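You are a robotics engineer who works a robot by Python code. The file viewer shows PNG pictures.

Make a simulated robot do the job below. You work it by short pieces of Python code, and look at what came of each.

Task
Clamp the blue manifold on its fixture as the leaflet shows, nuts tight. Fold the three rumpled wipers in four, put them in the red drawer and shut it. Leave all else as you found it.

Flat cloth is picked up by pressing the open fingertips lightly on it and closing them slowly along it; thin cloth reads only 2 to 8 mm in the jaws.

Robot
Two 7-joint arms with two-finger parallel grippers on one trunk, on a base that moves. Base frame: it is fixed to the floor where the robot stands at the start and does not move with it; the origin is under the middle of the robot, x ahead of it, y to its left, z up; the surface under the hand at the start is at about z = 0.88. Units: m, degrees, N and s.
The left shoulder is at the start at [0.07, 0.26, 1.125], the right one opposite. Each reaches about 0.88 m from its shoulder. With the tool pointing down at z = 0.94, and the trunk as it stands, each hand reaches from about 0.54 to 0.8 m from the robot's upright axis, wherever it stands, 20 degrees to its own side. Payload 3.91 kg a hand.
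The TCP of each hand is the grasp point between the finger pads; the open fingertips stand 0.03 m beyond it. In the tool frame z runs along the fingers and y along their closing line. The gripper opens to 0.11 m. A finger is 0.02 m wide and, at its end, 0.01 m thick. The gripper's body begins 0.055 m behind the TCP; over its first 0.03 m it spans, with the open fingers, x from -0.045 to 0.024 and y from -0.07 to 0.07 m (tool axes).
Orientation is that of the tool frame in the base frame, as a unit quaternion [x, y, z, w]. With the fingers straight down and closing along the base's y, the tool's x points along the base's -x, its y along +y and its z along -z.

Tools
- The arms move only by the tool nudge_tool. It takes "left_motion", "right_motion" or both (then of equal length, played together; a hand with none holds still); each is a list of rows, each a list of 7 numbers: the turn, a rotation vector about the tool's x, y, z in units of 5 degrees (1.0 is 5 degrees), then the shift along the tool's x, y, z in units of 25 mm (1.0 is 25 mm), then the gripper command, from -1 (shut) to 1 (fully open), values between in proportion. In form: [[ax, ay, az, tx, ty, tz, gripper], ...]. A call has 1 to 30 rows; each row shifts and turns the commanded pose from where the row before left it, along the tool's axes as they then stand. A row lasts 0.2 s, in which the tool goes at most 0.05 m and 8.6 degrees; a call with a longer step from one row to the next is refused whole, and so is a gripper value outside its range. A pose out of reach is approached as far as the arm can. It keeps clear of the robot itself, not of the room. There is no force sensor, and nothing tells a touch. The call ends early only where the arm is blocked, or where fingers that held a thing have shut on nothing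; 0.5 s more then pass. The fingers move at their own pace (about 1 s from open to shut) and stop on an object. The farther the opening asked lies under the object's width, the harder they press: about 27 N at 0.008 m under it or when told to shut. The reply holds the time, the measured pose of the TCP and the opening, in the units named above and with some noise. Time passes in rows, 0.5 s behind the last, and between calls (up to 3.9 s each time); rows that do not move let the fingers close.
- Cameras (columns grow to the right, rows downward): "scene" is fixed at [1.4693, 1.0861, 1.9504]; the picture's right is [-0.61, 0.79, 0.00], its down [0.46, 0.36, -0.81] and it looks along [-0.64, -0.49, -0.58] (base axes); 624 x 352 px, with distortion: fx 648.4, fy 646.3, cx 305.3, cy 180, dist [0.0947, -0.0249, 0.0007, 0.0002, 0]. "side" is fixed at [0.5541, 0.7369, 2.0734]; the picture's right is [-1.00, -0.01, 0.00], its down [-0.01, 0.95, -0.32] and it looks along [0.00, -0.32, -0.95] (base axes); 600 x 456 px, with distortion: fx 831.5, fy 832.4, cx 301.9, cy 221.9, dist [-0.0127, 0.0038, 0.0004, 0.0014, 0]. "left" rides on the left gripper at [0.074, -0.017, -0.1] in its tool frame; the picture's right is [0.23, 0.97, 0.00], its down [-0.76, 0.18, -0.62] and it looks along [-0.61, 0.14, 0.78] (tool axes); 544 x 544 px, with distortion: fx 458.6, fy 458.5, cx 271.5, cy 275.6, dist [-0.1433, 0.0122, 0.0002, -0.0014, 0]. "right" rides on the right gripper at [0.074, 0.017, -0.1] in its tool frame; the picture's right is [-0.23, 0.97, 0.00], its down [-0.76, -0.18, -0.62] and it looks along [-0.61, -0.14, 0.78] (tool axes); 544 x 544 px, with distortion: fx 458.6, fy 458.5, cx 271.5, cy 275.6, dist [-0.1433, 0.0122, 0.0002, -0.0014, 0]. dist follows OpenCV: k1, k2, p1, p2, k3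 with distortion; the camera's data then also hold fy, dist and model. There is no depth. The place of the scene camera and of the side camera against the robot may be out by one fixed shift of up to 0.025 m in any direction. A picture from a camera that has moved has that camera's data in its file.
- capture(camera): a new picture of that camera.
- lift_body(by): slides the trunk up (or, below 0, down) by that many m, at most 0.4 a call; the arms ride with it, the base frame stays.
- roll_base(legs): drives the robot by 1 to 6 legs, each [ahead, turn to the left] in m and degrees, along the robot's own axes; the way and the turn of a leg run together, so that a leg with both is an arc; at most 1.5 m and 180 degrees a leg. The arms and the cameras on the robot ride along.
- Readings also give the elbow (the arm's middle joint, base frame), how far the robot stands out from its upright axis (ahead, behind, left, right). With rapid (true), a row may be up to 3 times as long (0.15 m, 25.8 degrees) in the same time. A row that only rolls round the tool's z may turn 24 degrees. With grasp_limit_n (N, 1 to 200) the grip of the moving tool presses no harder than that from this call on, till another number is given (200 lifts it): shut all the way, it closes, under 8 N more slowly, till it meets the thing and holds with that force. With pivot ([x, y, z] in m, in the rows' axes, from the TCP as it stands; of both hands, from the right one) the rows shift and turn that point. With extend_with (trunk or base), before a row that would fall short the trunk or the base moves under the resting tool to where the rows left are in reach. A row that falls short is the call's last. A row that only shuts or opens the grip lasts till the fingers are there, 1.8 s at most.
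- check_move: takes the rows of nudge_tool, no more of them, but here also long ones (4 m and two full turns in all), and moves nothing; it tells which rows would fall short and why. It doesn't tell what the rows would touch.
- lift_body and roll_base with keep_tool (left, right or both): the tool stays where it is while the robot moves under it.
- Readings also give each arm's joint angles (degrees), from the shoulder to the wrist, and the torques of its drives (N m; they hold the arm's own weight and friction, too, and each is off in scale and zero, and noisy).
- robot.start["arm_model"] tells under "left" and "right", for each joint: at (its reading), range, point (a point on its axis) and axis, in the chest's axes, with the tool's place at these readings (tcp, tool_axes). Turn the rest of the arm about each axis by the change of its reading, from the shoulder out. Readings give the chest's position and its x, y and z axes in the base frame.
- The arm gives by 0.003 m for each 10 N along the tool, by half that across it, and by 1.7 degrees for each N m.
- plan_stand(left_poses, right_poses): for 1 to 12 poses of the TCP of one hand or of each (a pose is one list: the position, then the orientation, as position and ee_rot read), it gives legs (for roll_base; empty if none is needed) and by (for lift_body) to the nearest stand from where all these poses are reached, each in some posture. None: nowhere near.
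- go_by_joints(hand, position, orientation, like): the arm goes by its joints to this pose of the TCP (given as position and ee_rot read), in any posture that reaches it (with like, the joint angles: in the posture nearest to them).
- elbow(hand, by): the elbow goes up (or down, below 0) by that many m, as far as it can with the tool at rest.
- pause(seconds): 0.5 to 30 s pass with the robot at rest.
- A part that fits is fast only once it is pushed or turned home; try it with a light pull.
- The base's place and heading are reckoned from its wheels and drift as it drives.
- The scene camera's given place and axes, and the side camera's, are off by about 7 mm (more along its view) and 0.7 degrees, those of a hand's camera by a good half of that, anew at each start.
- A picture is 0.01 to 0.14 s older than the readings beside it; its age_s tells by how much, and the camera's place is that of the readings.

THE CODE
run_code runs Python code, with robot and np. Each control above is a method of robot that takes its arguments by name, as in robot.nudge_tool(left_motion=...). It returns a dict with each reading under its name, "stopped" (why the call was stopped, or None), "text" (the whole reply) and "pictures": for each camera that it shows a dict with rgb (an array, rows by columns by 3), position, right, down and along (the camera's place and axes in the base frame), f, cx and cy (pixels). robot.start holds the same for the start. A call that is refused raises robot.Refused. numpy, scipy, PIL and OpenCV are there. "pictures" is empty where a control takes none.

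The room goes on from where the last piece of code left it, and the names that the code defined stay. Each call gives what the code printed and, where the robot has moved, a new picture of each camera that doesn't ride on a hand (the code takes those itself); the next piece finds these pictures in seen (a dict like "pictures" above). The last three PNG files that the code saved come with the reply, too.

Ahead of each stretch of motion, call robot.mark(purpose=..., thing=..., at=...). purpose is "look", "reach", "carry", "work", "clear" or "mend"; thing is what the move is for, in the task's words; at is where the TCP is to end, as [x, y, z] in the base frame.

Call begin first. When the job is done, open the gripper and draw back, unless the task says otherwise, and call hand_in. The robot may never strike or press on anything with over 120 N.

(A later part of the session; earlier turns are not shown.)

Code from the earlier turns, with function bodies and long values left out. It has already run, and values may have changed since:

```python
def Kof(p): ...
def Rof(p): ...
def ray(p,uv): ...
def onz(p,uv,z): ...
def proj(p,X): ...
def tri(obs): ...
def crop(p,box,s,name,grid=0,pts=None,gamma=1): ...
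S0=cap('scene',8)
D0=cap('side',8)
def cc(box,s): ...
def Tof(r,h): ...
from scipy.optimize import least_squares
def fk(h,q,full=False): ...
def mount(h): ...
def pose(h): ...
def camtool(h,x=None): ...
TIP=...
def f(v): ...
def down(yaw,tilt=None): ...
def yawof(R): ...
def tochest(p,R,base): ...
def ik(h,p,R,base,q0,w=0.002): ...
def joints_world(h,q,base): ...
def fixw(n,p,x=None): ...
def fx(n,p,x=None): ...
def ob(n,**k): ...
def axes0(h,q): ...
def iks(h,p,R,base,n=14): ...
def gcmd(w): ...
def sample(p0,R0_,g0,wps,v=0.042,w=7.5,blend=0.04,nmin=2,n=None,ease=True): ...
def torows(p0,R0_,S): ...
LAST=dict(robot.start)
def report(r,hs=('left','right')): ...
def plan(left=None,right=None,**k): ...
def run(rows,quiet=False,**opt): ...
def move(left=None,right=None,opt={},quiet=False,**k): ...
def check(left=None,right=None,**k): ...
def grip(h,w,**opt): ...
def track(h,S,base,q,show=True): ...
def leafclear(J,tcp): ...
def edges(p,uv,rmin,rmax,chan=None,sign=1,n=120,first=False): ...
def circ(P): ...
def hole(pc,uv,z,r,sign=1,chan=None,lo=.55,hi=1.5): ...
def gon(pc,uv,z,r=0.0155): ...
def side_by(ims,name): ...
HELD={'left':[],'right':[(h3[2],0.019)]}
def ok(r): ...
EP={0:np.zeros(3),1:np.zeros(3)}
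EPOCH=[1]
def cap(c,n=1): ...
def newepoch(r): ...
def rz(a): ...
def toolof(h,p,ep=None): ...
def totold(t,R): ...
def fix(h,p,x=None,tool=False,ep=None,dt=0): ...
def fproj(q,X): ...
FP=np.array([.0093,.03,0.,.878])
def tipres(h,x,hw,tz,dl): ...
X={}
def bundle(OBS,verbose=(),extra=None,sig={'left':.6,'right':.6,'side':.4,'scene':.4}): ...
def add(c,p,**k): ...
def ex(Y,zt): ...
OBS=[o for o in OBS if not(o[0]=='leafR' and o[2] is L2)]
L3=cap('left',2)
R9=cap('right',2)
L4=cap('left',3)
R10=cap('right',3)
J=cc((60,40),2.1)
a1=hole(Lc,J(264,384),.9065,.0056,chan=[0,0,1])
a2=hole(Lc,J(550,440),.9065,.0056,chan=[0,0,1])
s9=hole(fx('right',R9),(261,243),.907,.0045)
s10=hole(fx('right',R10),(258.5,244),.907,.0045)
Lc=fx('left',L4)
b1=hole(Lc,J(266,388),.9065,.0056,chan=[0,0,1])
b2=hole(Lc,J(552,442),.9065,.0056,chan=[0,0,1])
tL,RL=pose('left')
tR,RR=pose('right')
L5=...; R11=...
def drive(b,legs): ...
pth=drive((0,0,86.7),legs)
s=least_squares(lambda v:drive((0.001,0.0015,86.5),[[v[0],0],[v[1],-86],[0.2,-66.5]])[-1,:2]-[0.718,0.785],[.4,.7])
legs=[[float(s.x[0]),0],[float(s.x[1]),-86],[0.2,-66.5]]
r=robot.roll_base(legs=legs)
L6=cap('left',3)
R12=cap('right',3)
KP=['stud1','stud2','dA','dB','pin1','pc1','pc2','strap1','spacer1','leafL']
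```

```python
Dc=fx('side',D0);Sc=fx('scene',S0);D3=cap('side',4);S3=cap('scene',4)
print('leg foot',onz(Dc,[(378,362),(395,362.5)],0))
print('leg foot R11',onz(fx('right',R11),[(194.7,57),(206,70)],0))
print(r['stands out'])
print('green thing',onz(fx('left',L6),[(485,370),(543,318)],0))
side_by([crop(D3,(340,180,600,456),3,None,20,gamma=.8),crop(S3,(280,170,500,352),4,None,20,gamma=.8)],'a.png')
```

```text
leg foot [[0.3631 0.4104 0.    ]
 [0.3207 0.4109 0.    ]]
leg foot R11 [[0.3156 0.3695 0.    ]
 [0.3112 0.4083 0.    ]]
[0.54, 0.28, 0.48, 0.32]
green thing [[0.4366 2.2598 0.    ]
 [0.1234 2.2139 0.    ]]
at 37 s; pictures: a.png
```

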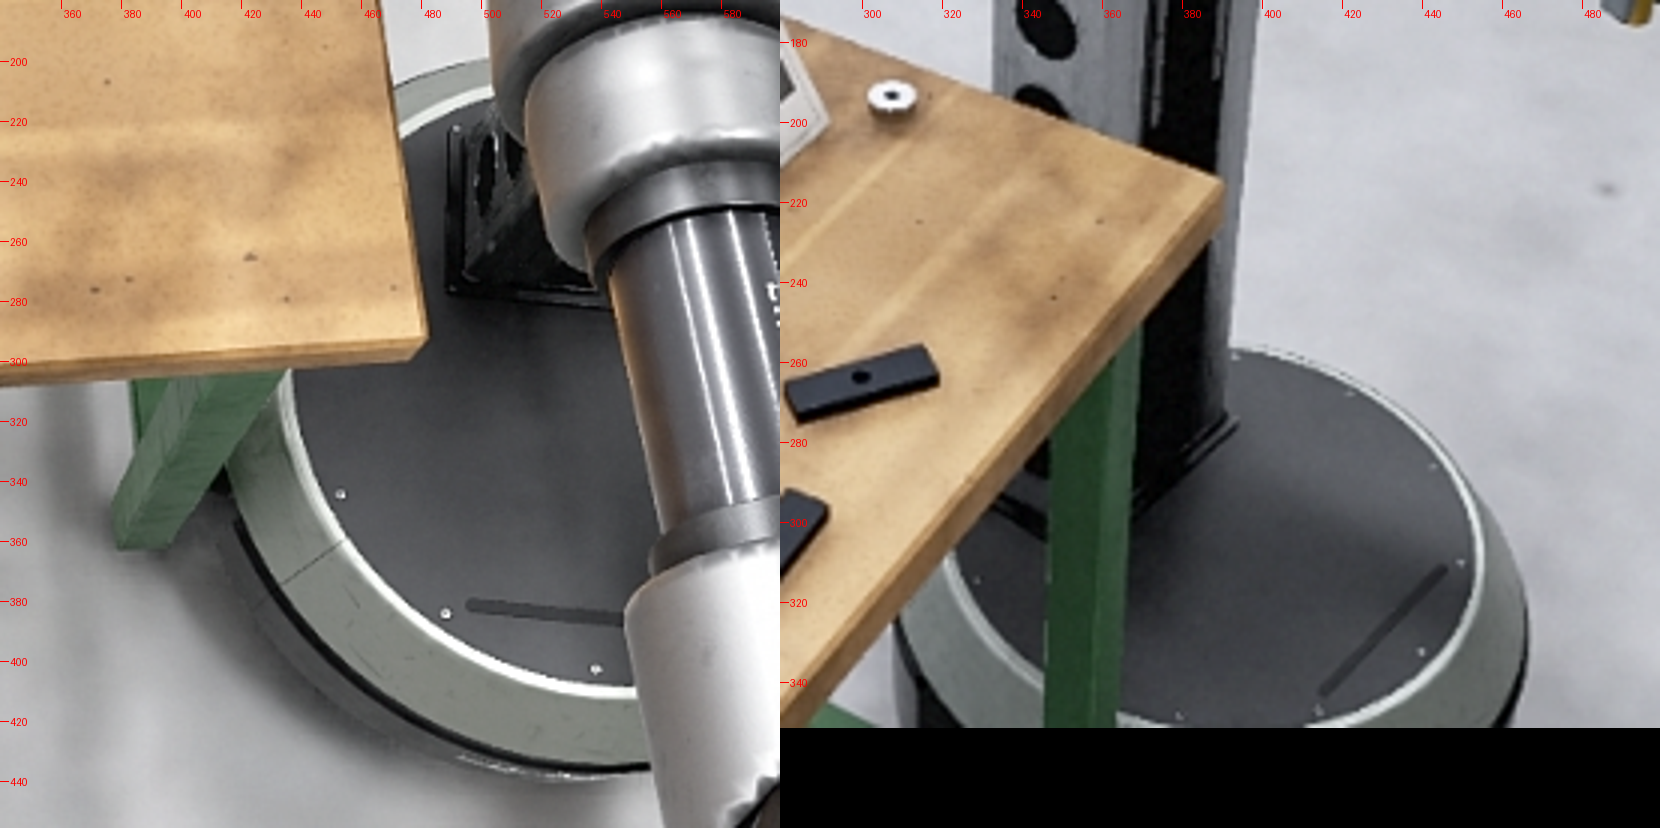

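```python
b0=(0.018,0.314,86.4)
s=least_squares(lambda v:drive(b0,[[0,16],[v[0],0],[v[1],-168.4]])[-1,:2]-[0.718,0.785],[.2,1.1]);legs=[[0,16],[float(s.x[0]),0],[float(s.x[1]),-168.4]];print(legs)
robot.mark(purpose='carry',thing='blue manifold and spacer',at=[1.09,0.42,1.04])
r=robot.roll_base(legs=legs);newepoch(r);report(r)
L6=cap('left',3);R12=cap('right',3)
side_by([crop(L6,(0,0,544,544),1.6,None,40,pts=proj(fx('left',L6),[X[k] for k in KP])),crop(R12,(0,0,544,544),1.6,None,40,pts=proj(fx('right',R12),[X[k] for k in KP]))],'a.png')
```

```text
[[0, 16], [0.22997972543568104, 0], [1.1641839743339897, -168.4]]
t 38.9 stopped: stopped in leg 1: the robot was blocked (the scanner: something stands in the base's way); the commanded pose is now the measured one base [0.0181, 0.3125, 87.5] chest z 1.279
  left [-0.1665  0.8056  1.0395] yaw 22.5 z [-0.005 -0.005 -1.   ] w 0.0699 q [113.2, 26.7, -121.1, 114.3, -63.7, 11.0, 109.4] tq [20.35, -2.14, 6.05, -2.74, -0.12, -0.05, -0.12] elb [-0.371, 0.729, 1.402]
  right [0.084  0.6244 1.0192] yaw 72.2 z [ 0.006  0.002 -1.   ] w 0.0229 q [105.7, -0.6, -105.5, 135.1, -68.5, 0.4, -121.2] tq [16.83, -0.5, 5.85, 0.21, 0.1, -0.08, 0.09] elb [0.263, 0.74, 1.374]
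at 39 s; pictures: scene, side, a.png
```

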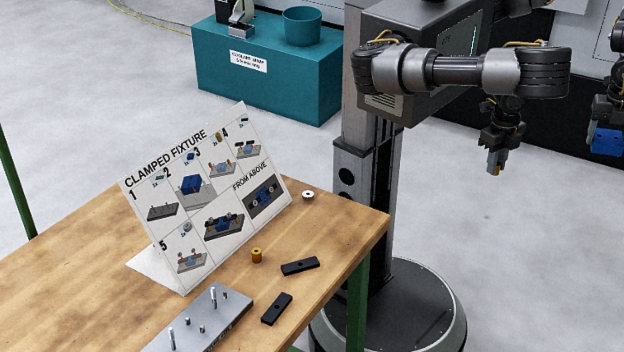

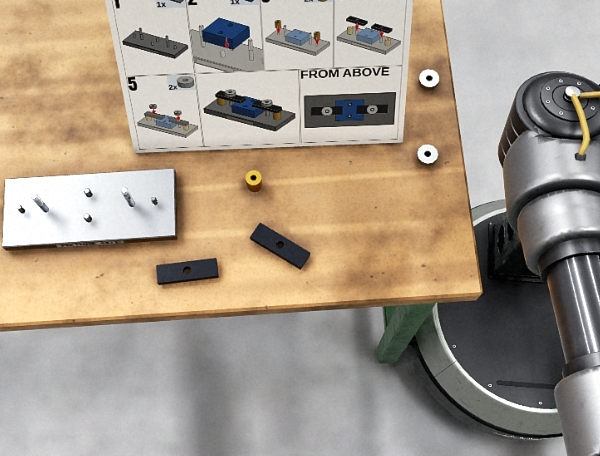

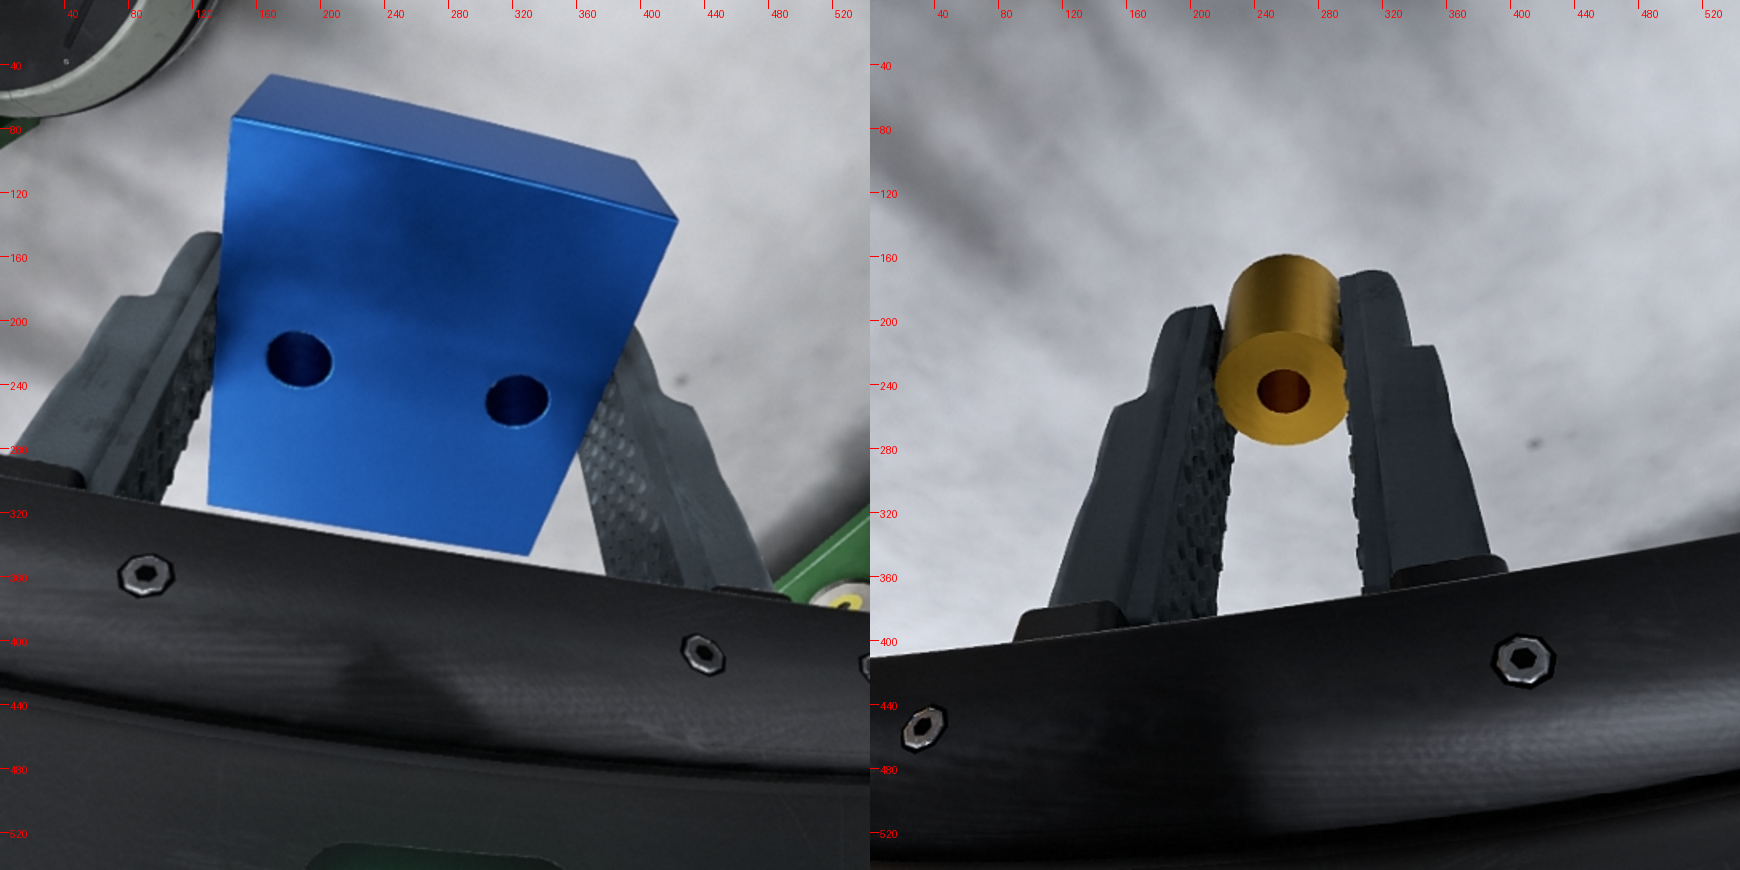

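```python
b0=(0.019,0.3125,87.3)
s=least_squares(lambda v:drive(b0,[[-0.13,0],[0,19],[v[0],0],[v[1],-172.3]])[-1,:2]-[0.718,0.785],[.2,1.1]);legs=[[-0.13,0],[0,19],[float(s.x[0]),0],[float(s.x[1]),-172.3]];print(legs)
pth=drive(b0,legs)[40:];print(min(np.linalg.norm(pth[:,:2]-c,axis=1).min() for c in([0.318,0.37],[0.316,0.41])),pth[:,1].max())
robot.mark(purpose='mend',thing='way round the bench leg, with manifold and spacer',at=[1.09,0.42,1.04])
r=robot.roll_base(legs=legs);newepoch(r);report(r)
L6=cap('left',3);R12=cap('right',3)
side_by([crop(L6,(0,0,544,544),1.6,None,40,pts=proj(fx('left',L6),[X[k] for k in KP])),crop(R12,(0,0,544,544),1.6,None,40,pts=proj(fx('right',R12),[X[k] for k in KP]))],'a.png')
```

```text
[[-0.13, 0], [0, 19], [0.32331712973566556, 0], [1.2763668325010586, -172.3]]
0.34545539276710535 1.036488464009467
t 50.4 stopped: None base [0.7111, 0.8152, -63.9] chest z 1.279
  left [1.1085 0.4677 1.0393] yaw -129.2 z [ 0.003  0.005 -1.   ] w 0.0699 q [113.1, 26.7, -120.9, 114.3, -63.8, 10.9, 109.4] tq [20.64, -2.19, 6.03, -3.17, -0.17, 0.05, -0.12] elb [1.25, 0.635, 1.402]
  right [0.8046 0.5077 1.0191] yaw -79.4 z [-0.004 -0.007 -1.   ] w 0.0229 q [105.7, -0.6, -105.5, 135.1, -68.5, 0.4, -121.2] tq [16.89, -0.12, 5.94, 0.12, 0.09, -0.03, 0.1] elb [0.697, 0.323, 1.373]
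at 50 s; pictures: scene, side, a.png
```

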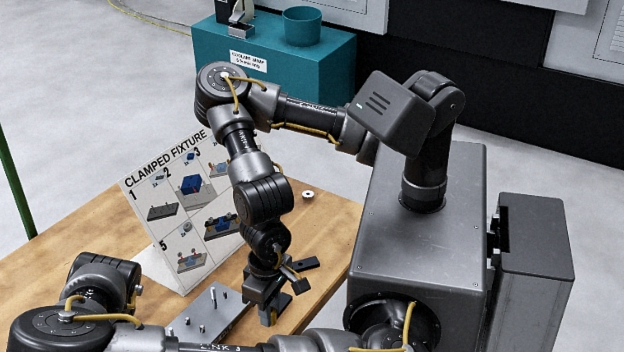

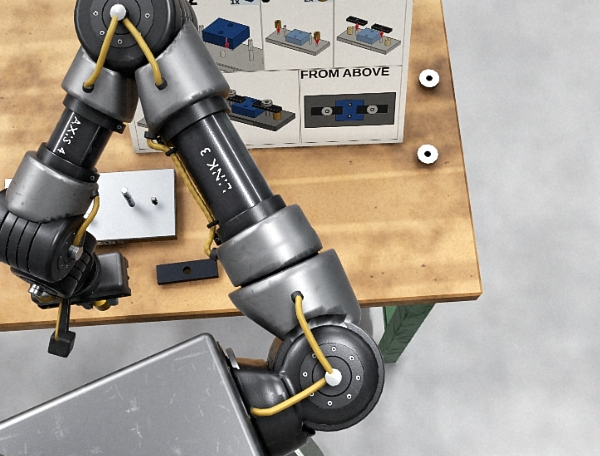

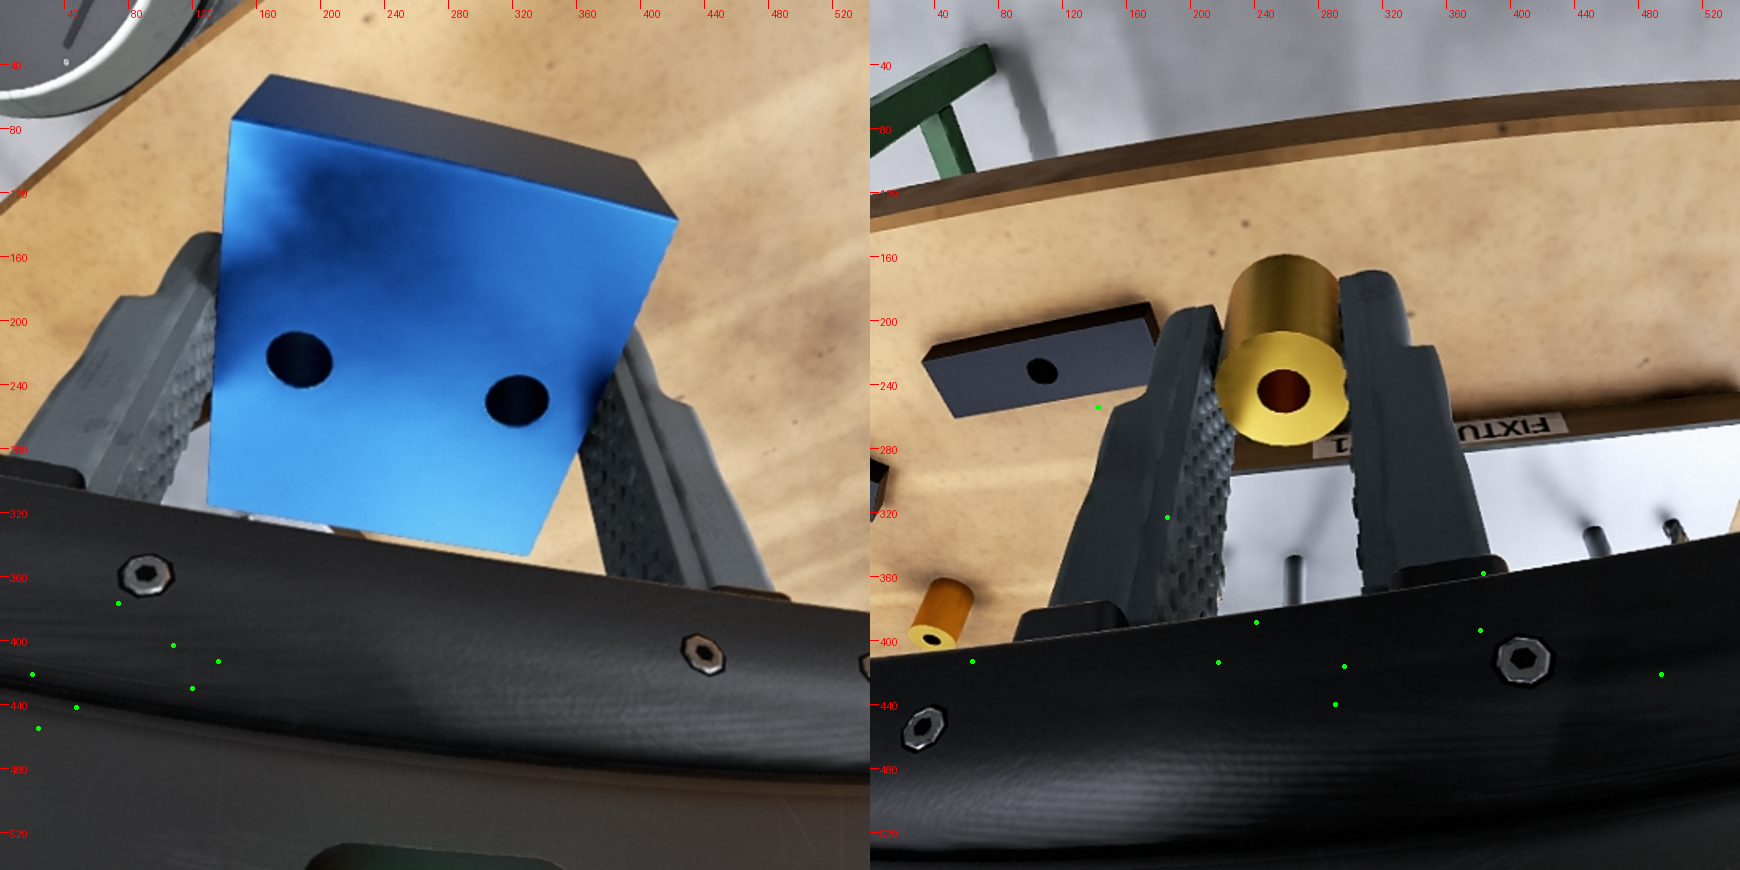

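```python
def register(h,p,pairs,e=None):
    e=p['ep']
    s=least_squares(lambda v:(fproj(fix(h,p,ep=v),[x for x,uv in pairs])-[uv for x,uv in pairs]).ravel(),EP[e],x_scale=[.01,.01,.01]);EP[e]=s.x;print('reg',s.x,s.fun.round(1))
zp=0.8965
register('right',R12,[(X['strap1'],(107.5,231.5)),(X['spacer1'],(38.5,399)),(np.r_[X['stud1'][:2],zp],(265,351)),(np.r_[X['stud2'][:2],zp],(452,333))])
def basew():
    b=LAST['robot x, y, heading'];e=EPOCH[0];o=EP[e];return (b[0]+o[0],b[1]+o[1],b[2]+np.degrees(o[2]),LAST['chest position'][2])
print(basew(),pose('left')[0],pose('right')[0])
def viewat(h,p,t,R):
    c,M=camtool(h);q=dict(p);q['position']=np.array(t)+R@c;q['right'],q['down'],q['along']=M@R.T;return q
dc=(X['dA']+X['dB'])/2;pts=[X['dA'],X['dB'],np.r_[X['dA'][:2],zp],np.r_[X['dB'][:2],zp],X['stud1'],X['stud2'],np.r_[X['stud2'][:2],zp]]
ims=[]
for t,y in[((dc[0]-.01,dc[1]+.085,1.02),-175),((dc[0]-.037,dc[1],1.01),-175),((dc[0]+.04,dc[1]+.07,1.03),-205)]:
    ims.append(crop(L6,(0,0,544,400),1.1,None,pts=fproj(viewat('left',L6,t,down(y)),pts)))
side_by(ims,'a.png')
crop(R12,(0,160,544,420),3.2,'b.png',20,pts=proj(fx('right',R12),[X[k] for k in KP]+pts))
```

```text
reg [ 0.0234 -0.0203 -0.0127] [ 1.1 -0.3 -0.2  0.9 -0.  -0.1 -1.1 -0.9]
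(np.float64(0.7344695947743524), np.float64(0.7949014421475115), np.float64(-64.62811434505697), 1.279) [1.1257 0.4463 1.0393] [0.8221 0.4891 1.0191]
at 50 s; pictures: a.png, b.png
```

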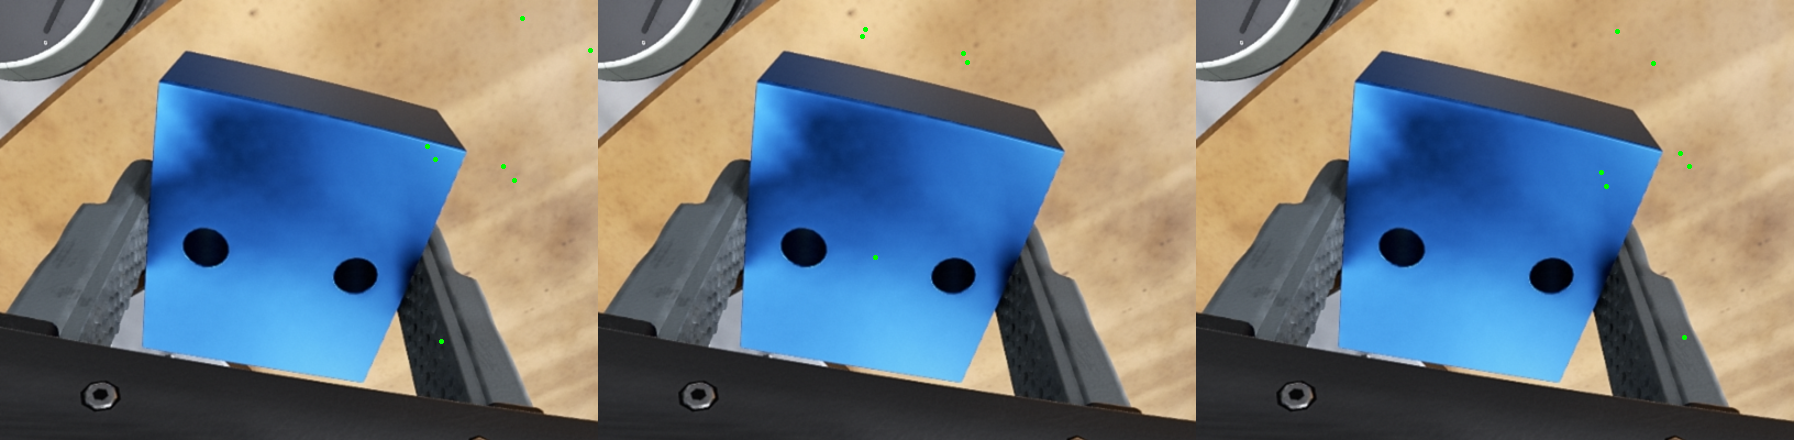

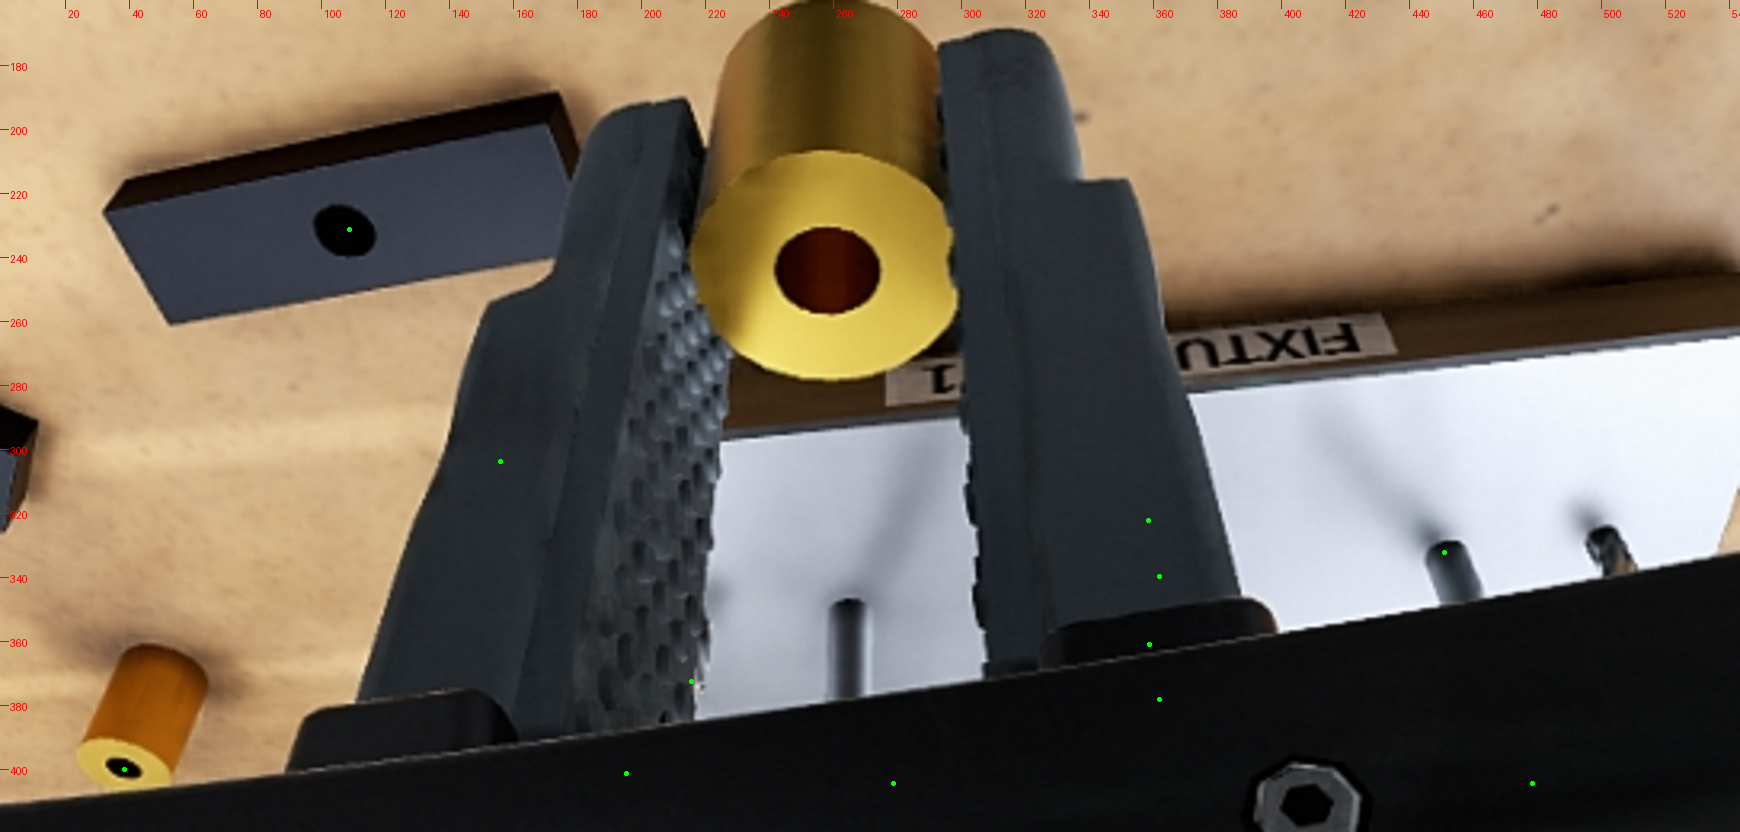

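```python
WL=[((dc[0]-.034,dc[1],1.015),down(-175),0)];WR=[((0.655,0.35,1.02),down(-160),0)]
rows,S=plan(WL,WR)
for h in S: o=track(h,S[h],basew(),LAST[h+'_joint angles'],show=False);print(h,o[-1][0].round(),o[-1][1],o[-1][2][3])
if ok(check(WL,WR)):
    robot.mark(purpose='carry',thing='blue manifold',at=[float(v) for v in totold(WL[0][0],np.eye(3))[0]])
    move(WL,WR)
    L7=cap('left',4);R13=cap('right',3)
    crop(L7,(100,0,460,150),4.5,'a.png',10,pts=proj(fx('left',L7),pts))
    side_by([crop(L7,(0,0,544,544),1.6,None,40),crop(R13,(0,0,544,544),1.6,None,40,pts=proj(fx('right',R13),[X[k] for k in KP+['strap2','nutP','nut1']]))],'b.png')
```

```text
left [ 108.  -19. -118.   80.  -59.   23.   81.] 6.192564570948038e-05 [1.0098 0.4762 1.376 ]
right [ 110.   40. -117.  140.  -69.   -1.  -78.] 9.495415784916133e-06 [0.456  0.2589 1.37  ]
13 rows; every row is in reach
t 53.4 stopped: None base [0.7111, 0.8152, -63.9] chest z 1.2792
  left [0.8431 0.3259 1.0159] yaw -175.1 z [ 0.    -0.003 -1.   ] w 0.0699 q [108.2, -17.9, -117.2, 81.2, -59.6, 21.7, 80.5] tq [20.56, 3.23, 5.09, -4.51, -0.24, 0.0, -0.2] elb [0.994, 0.499, 1.376]
  right [0.6543 0.3495 1.0202] yaw -160.2 z [-0.003 -0.005 -1.   ] w 0.0229 q [109.3, 39.4, -116.5, 140.4, -70.2, -1.1, -77.2] tq [16.81, -4.67, 5.54, 0.51, 0.0, -0.13, 0.12] elb [0.44, 0.275, 1.368]
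at 53 s; pictures: scene, side, a.png, b.png
```

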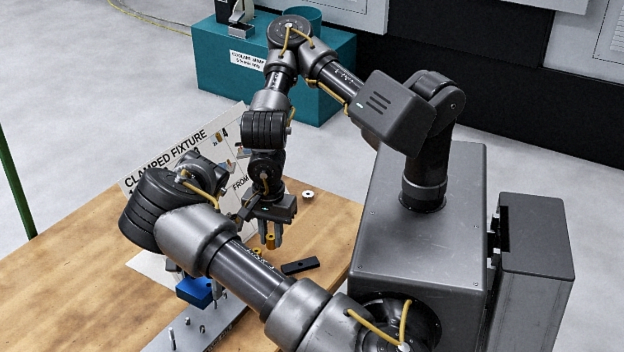

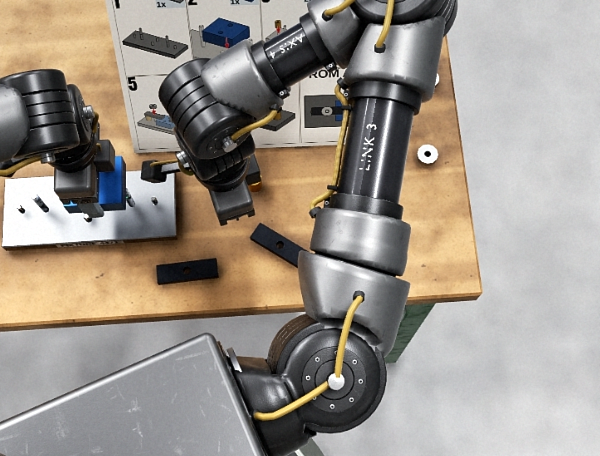

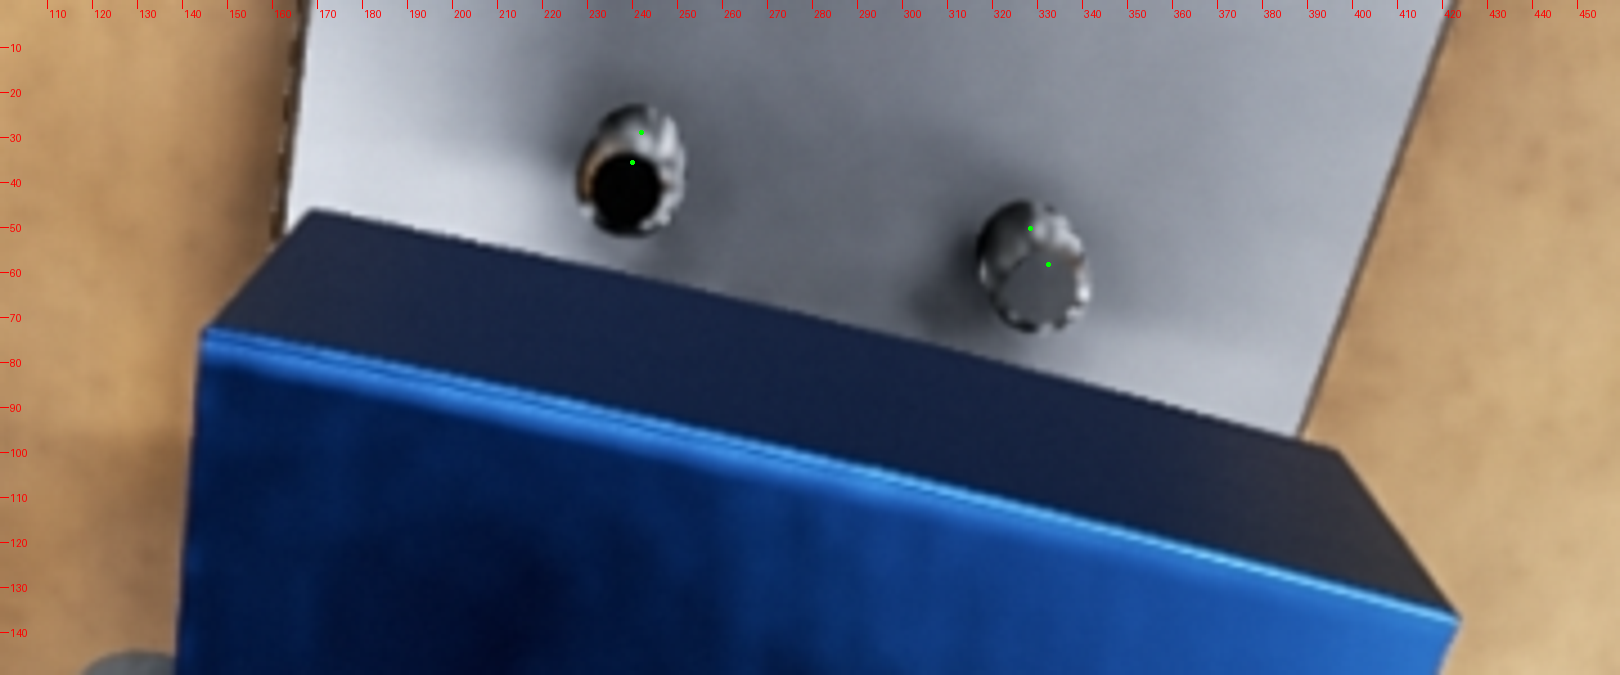

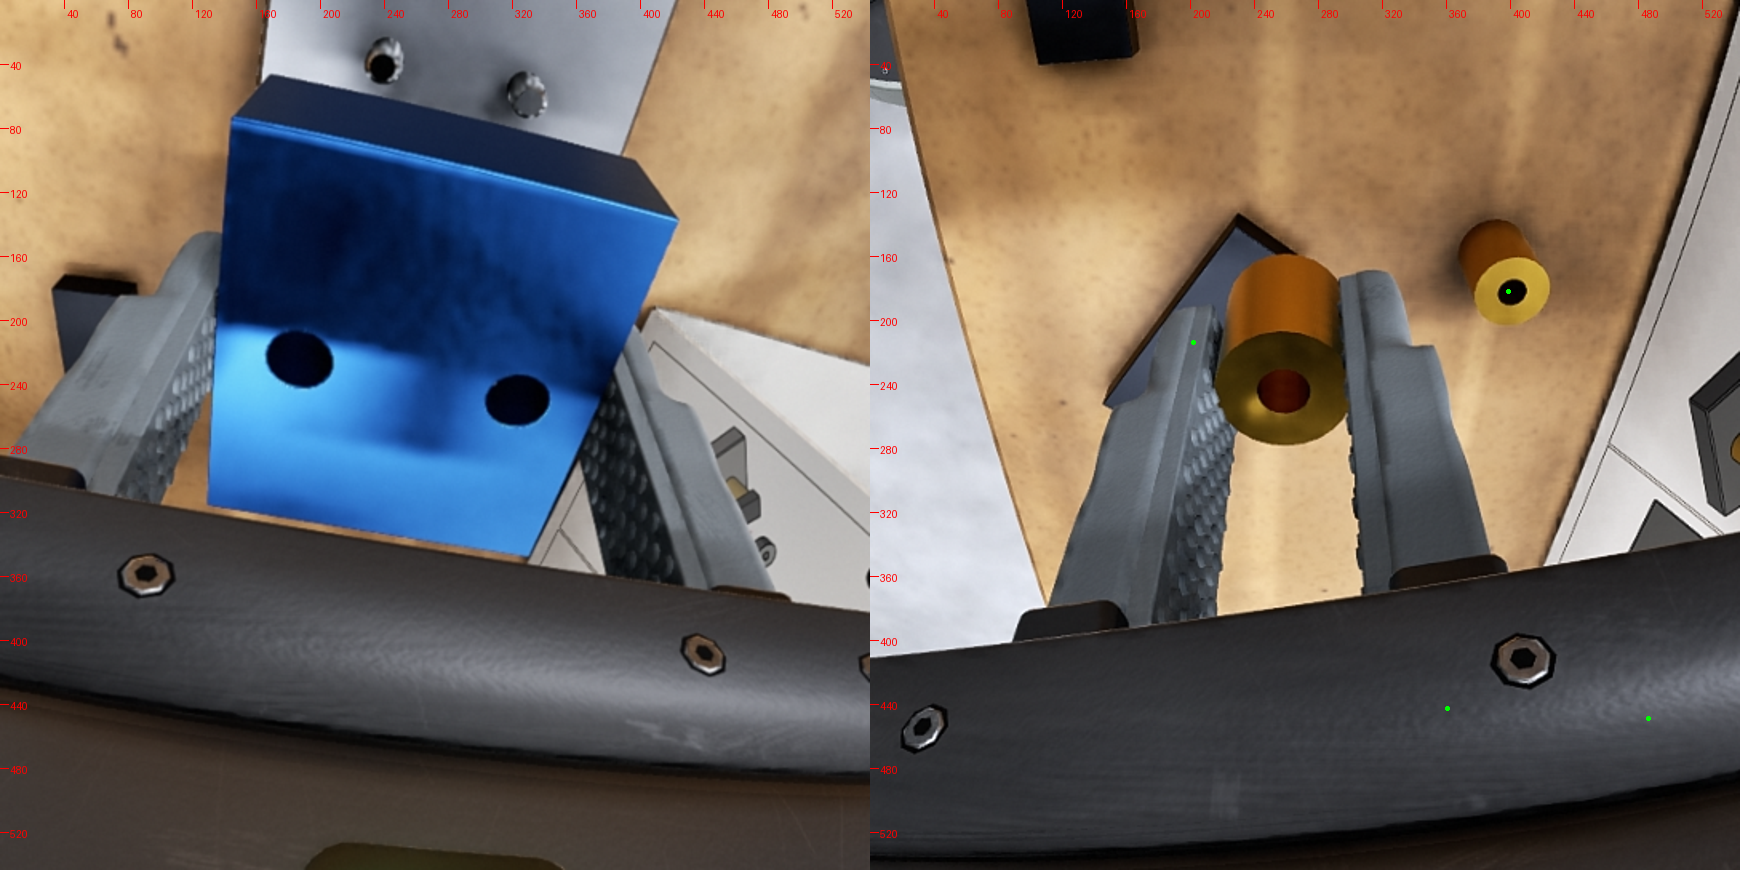

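```python
K=cc((100,0),4.5)
Lc=fx('left',L7);dB=hole(Lc,K(626,187),.912,.0035,lo=.7,hi=1.25);print(dB)
add('left',L7,dB=dB[2],dA=K(1040,287))
Rc=fx('right',R13);s1=hole(Rc,(401.3,182.5),.907,.0045);add('right',R13,spacer1=s1[2])
Rc=fx('right',R12);h_=hole(Rc,(107.2,231.5),.888,.006);add('right',R12,strap1=h_[2],spacer1=(38.2,399.3));print(h_)
bundle(OBS,['dA','dB','spacer1','strap1','stud1','stud2','pin1'],ex)
Lc=fx('left',L7);dAw=onz(Lc,K(1040,287),X['dA'][2]);dBw=onz(Lc,dB[2],X['dB'][2]);print(dAw,dBw,np.linalg.norm(dAw-dBw))
# held manifold
tg,Rg=toolof('left',L4);zt_=tg[2]-X['mh1'][2]
for p in(L4,L7):
    q=fix('left',p,tool=True);b1=hole(q,(186,224.5),zt_,.0057,chan=[0,0,1]);b2=hole(q,(322.5,250),zt_,.0057,chan=[0,0,1]);print(b1,b2,np.linalg.norm(b1[0]-b2[0]))
crop(L7,(215,10,355,85),11,'a.png',10,pts=[dB[2],K(1040,287)],gamma=.8)
```

```text
(array([0.8736, 0.345 , 0.912 ]), np.float64(0.003313517515800344), array([238.8481,  41.5231]), np.float64(0.05538440560277306))
(array([0.7242, 0.419 , 0.888 ]), np.float64(0.00580606626482002), array([107.2159, 231.8397]), np.float64(0.05629287910602311))
CAL {'left': array([-0.0004,  0.0048, -0.0004, -0.0001, -0.0041, -0.0003]), 'right': array([-0.0026,  0.0026,  0.0082,  0.0007, -0.0059, -0.005 ])} FP [0.0096 0.0326 0.0009 0.8775] EP {1: array([ 0.0001,  0.0001, -0.004 ]), 5: array([ 0.0251, -0.0192, -0.015 ])} rms 0.54 max dt 0.0003
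dA [0.8782 0.3061 0.9125] [0.2, 0.2, 0.5]
dB [0.8747 0.3459 0.9125] [0.2, 0.3, 0.5]
spacer1 [0.6303 0.2779 0.9062] [0.1, 0.2, 0.6, 0.6]
strap1 [0.7246 0.4193 0.8873] [0.0, 0.2, 0.4]
stud1 [0.8117 0.3205 0.956 ] [0.0, 0.1]
stud2 [0.9406 0.3323 0.9565] [0.2, 0.3]
pin1 [0.7776 0.3163 0.9116] [0.2, 0.3]
[0.878  0.3062 0.9125] [0.8745 0.3459 0.9125] 0.03985374253130709
(array([ 0.0001, -0.02  ,  0.0085]), np.float64(0.005886528105342779), array([186.5188, 224.9266]), np.float64(0.026370188246180315)) (array([0.0002, 0.02  , 0.0085]), np.float64(0.005831109453489379), array([322.5625, 250.7679]), np.float64(0.03553450957308364)) 0.04005252563423363
(array([ 0.0002, -0.0199,  0.0085]), np.float64(0.005902015372106941), array([186.9827, 224.7291]), np.float64(0.060681675629364884)) (array([0.0003, 0.0201, 0.0085]), np.float64(0.005817276529749707), array([323.1705, 250.3554]), np.float64(0.05603375378789065)) 0.04006236136884703
at 53 s; pictures: a.png
```

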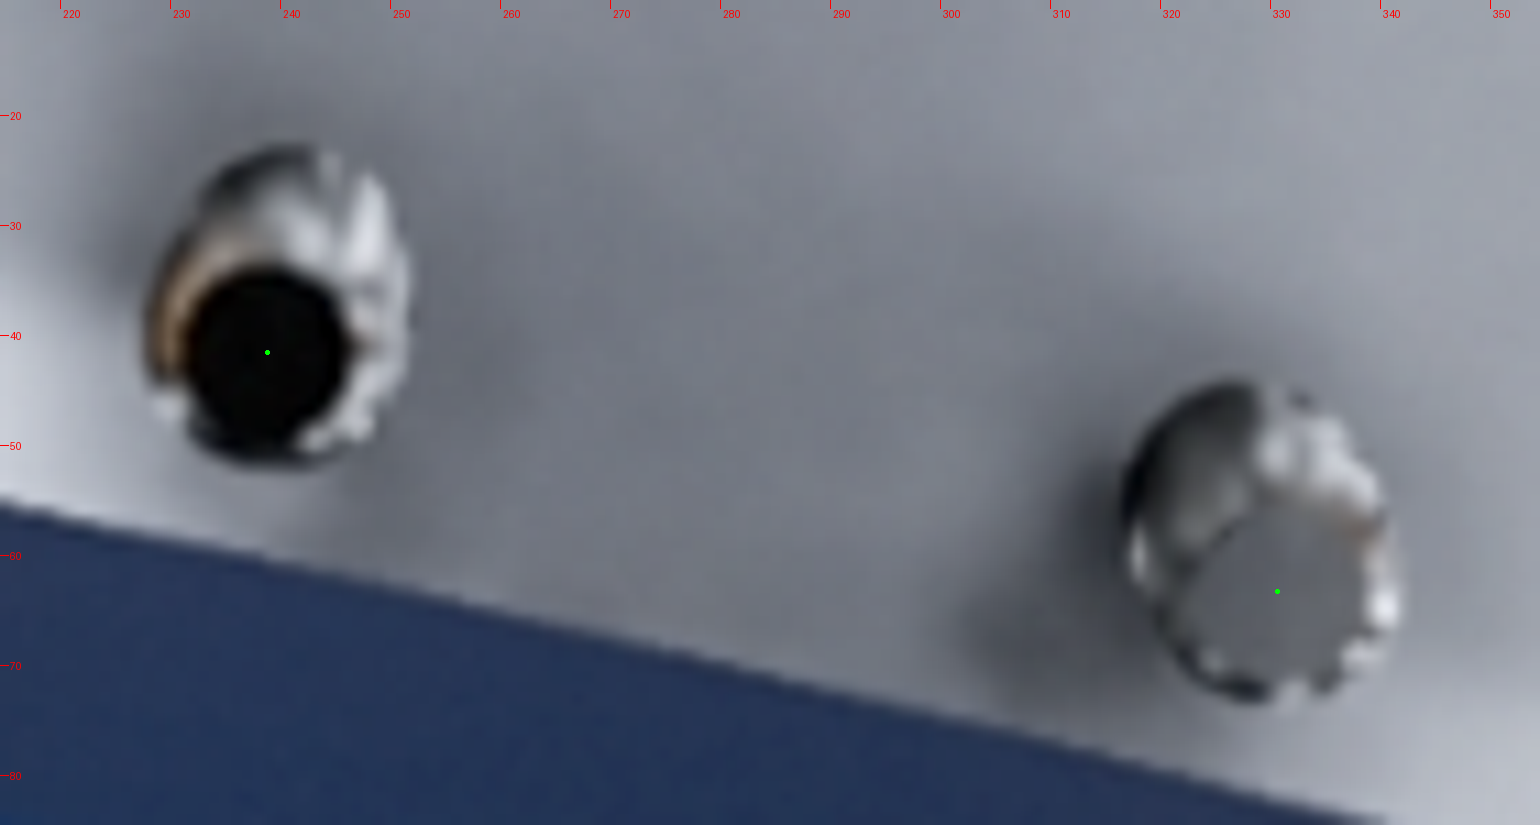

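```python
def mark(purpose,thing,at): robot.mark(purpose=purpose,thing=thing,at=[round(float(v),4) for v in totold(at,np.eye(3))[0]])
def settle(rows,n=2):
    return {h:r+[[0,0,0,0,0,0,r[-1][6]]]*n for h,r in rows.items()}
def fine(left=None,right=None,n_=2,opt={},**k):
    rows,S=plan(left,right,**k);return run(settle(rows,n_),**opt)
Rm=down(-174.96);tm=(dAw+dBw)/2-Rm@[0.00025,0.0001,0]
mark('carry','blue manifold',[tm[0],tm[1],0.9335])
fine(left=[((tm[0],tm[1],1.0),Rm,0),((tm[0],tm[1],0.9555),Rm,0)],v=0.03,blend=0.015)
print(pose('left')[0]-tm)
L8=cap('left',2);crop(L8,(0,0,544,400),2,'a.png',20)
```

```text
t 55.0 stopped: None base [0.7111, 0.8152, -63.9] chest z 1.2794
  left [0.8755 0.3265 0.9547] yaw -174.7 z [-0.003  0.005 -1.   ] w 0.0699 q [100.0, -14.8, -120.0, 79.7, -59.2, 15.4, 76.2] tq [21.8, 1.08, 5.67, -3.25, -0.16, -0.02, -0.11] elb [1.02, 0.491, 1.326]
[-0.0005  0.0004  0.0422]
at 55 s; pictures: scene, side, a.png
```

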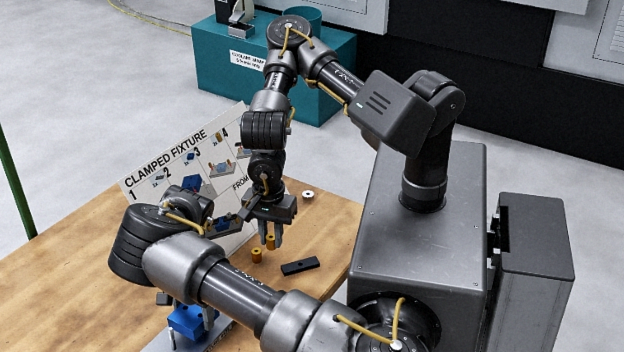

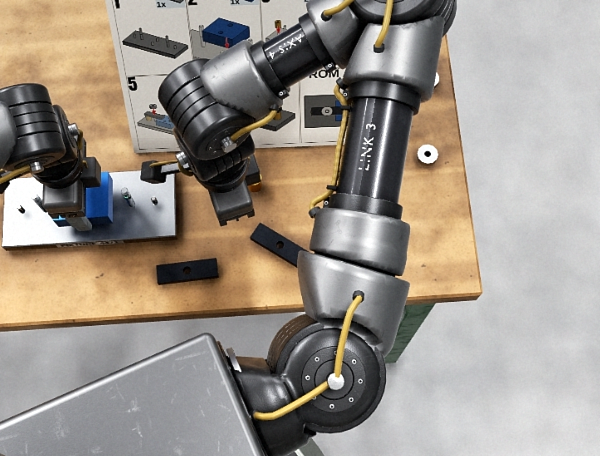

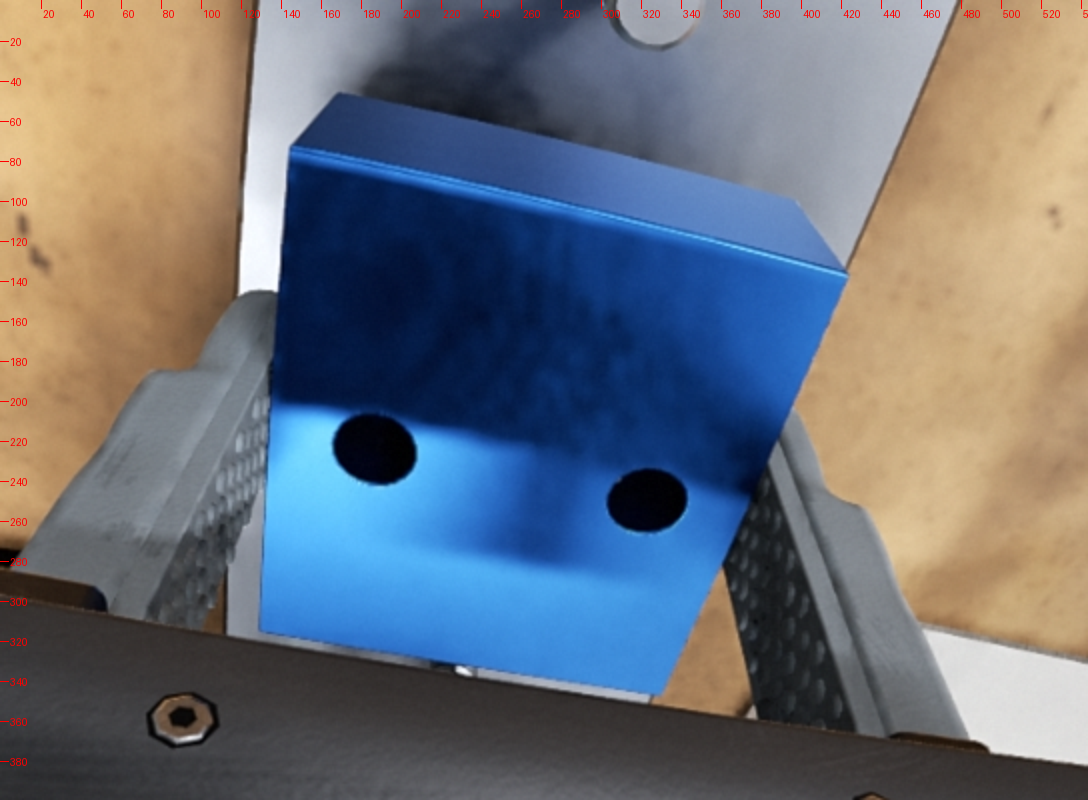

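```python
mark('carry','blue manifold',[tm[0],tm[1],0.9325])
fine(left=[((tm[0],tm[1],0.952),Rm,0),((tm[0],tm[1],0.9325),Rm,0)],v=0.006,n_=1)
print(pose('left')[0]-tm)
L9=cap('left',2);crop(L9,(0,0,544,400),2,'a.png',20,gamma=.7)
```

```text
t 56.7 stopped: None base [0.7111, 0.8152, -64.0] chest z 1.2763
  left [0.8761 0.3261 0.9349] yaw -175.2 z [ 0.003 -0.005 -1.   ] w 0.0699 q [96.3, -14.4, -118.0, 77.9, -62.1, 11.6, 73.4] tq [19.51, 0.29, 4.36, -2.56, -0.37, 0.25, -0.15] elb [1.023, 0.49, 1.301]
[ 0.0002 -0.      0.0224]
at 57 s; pictures: scene, side, a.png
```

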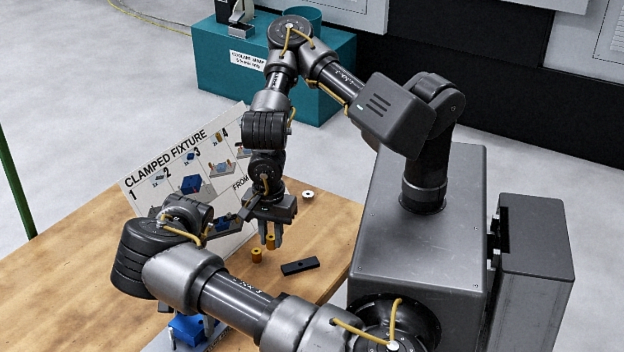

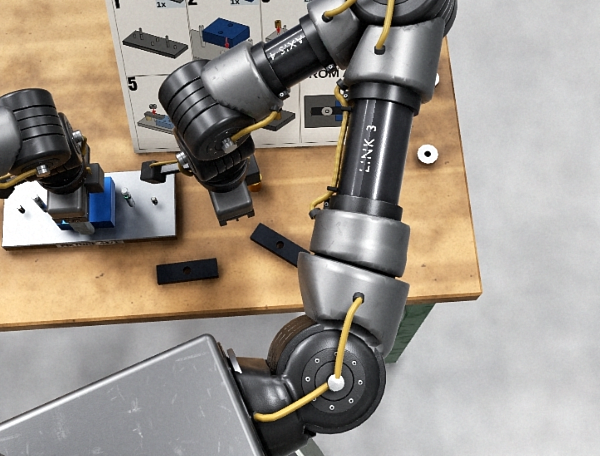

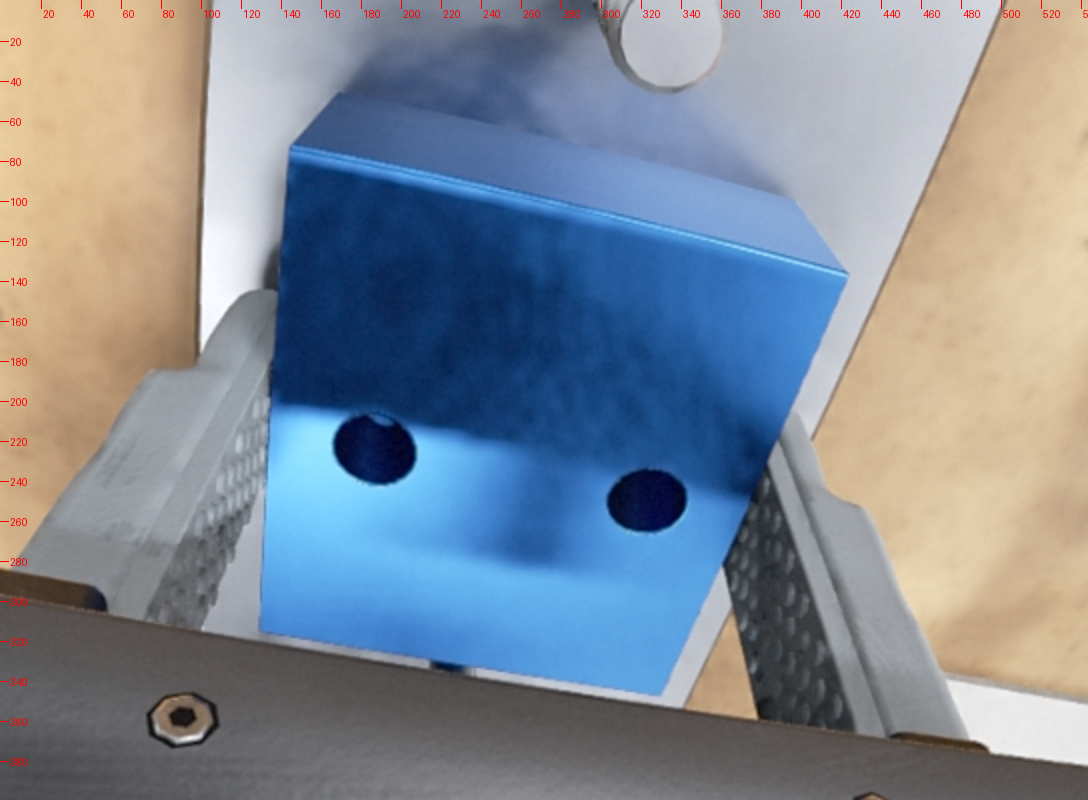

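```python
M_=cc((0,160),3.2);Rc=fx('right',R12)
for a,b in[((1500,293),(1500,360)),((1650,280),(1650,344))]:
    p0=onz(Rc,M_(*a),FP[3]);nrm=np.array([-np.sin(np.radians(5)),np.cos(np.radians(5)),0]);d=ray(Rc,M_(*b))[0];o=Rc['position'];print(p0,o+d*((p0-o)@nrm)/(d@nrm))
mark('work','blue manifold',[tm[0],tm[1],0.934])
run({'left':[[0,0,0,0,0,0.1,-1],[0,0,0,0,0,0.08,-1]]})
L10=cap('left',2);q=fix('left',L10,tool=True);print(hole(q,(186,224.5),zt_,.0057,chan=[0,0,1]))
crop(L10,(140,20,440,280),4,'a.png',20,gamma=.6)
```

```text
[0.9488 0.3875 0.8775] [0.942  0.3869 0.898 ]
[0.9806 0.3896 0.8775] [0.9725 0.3889 0.8972]
t 57.2 stopped: None base [0.7111, 0.8152, -63.9] chest z 1.2766
  left [0.8762 0.3261 0.9349] yaw -175.2 z [ 0.002 -0.005 -1.   ] w 0.0699 q [96.1, -14.5, -118.1, 77.5, -62.0, 11.8, 73.1] tq [13.83, 0.75, 2.31, -1.82, -0.19, 0.08, -0.26] elb [1.023, 0.49, 1.301]
(array([ 0.0002, -0.0199,  0.0085]), np.float64(0.005916014495229885), array([187.0034, 224.6733]), np.float64(0.06980752725966677))
at 57 s; pictures: scene, side, a.png
```

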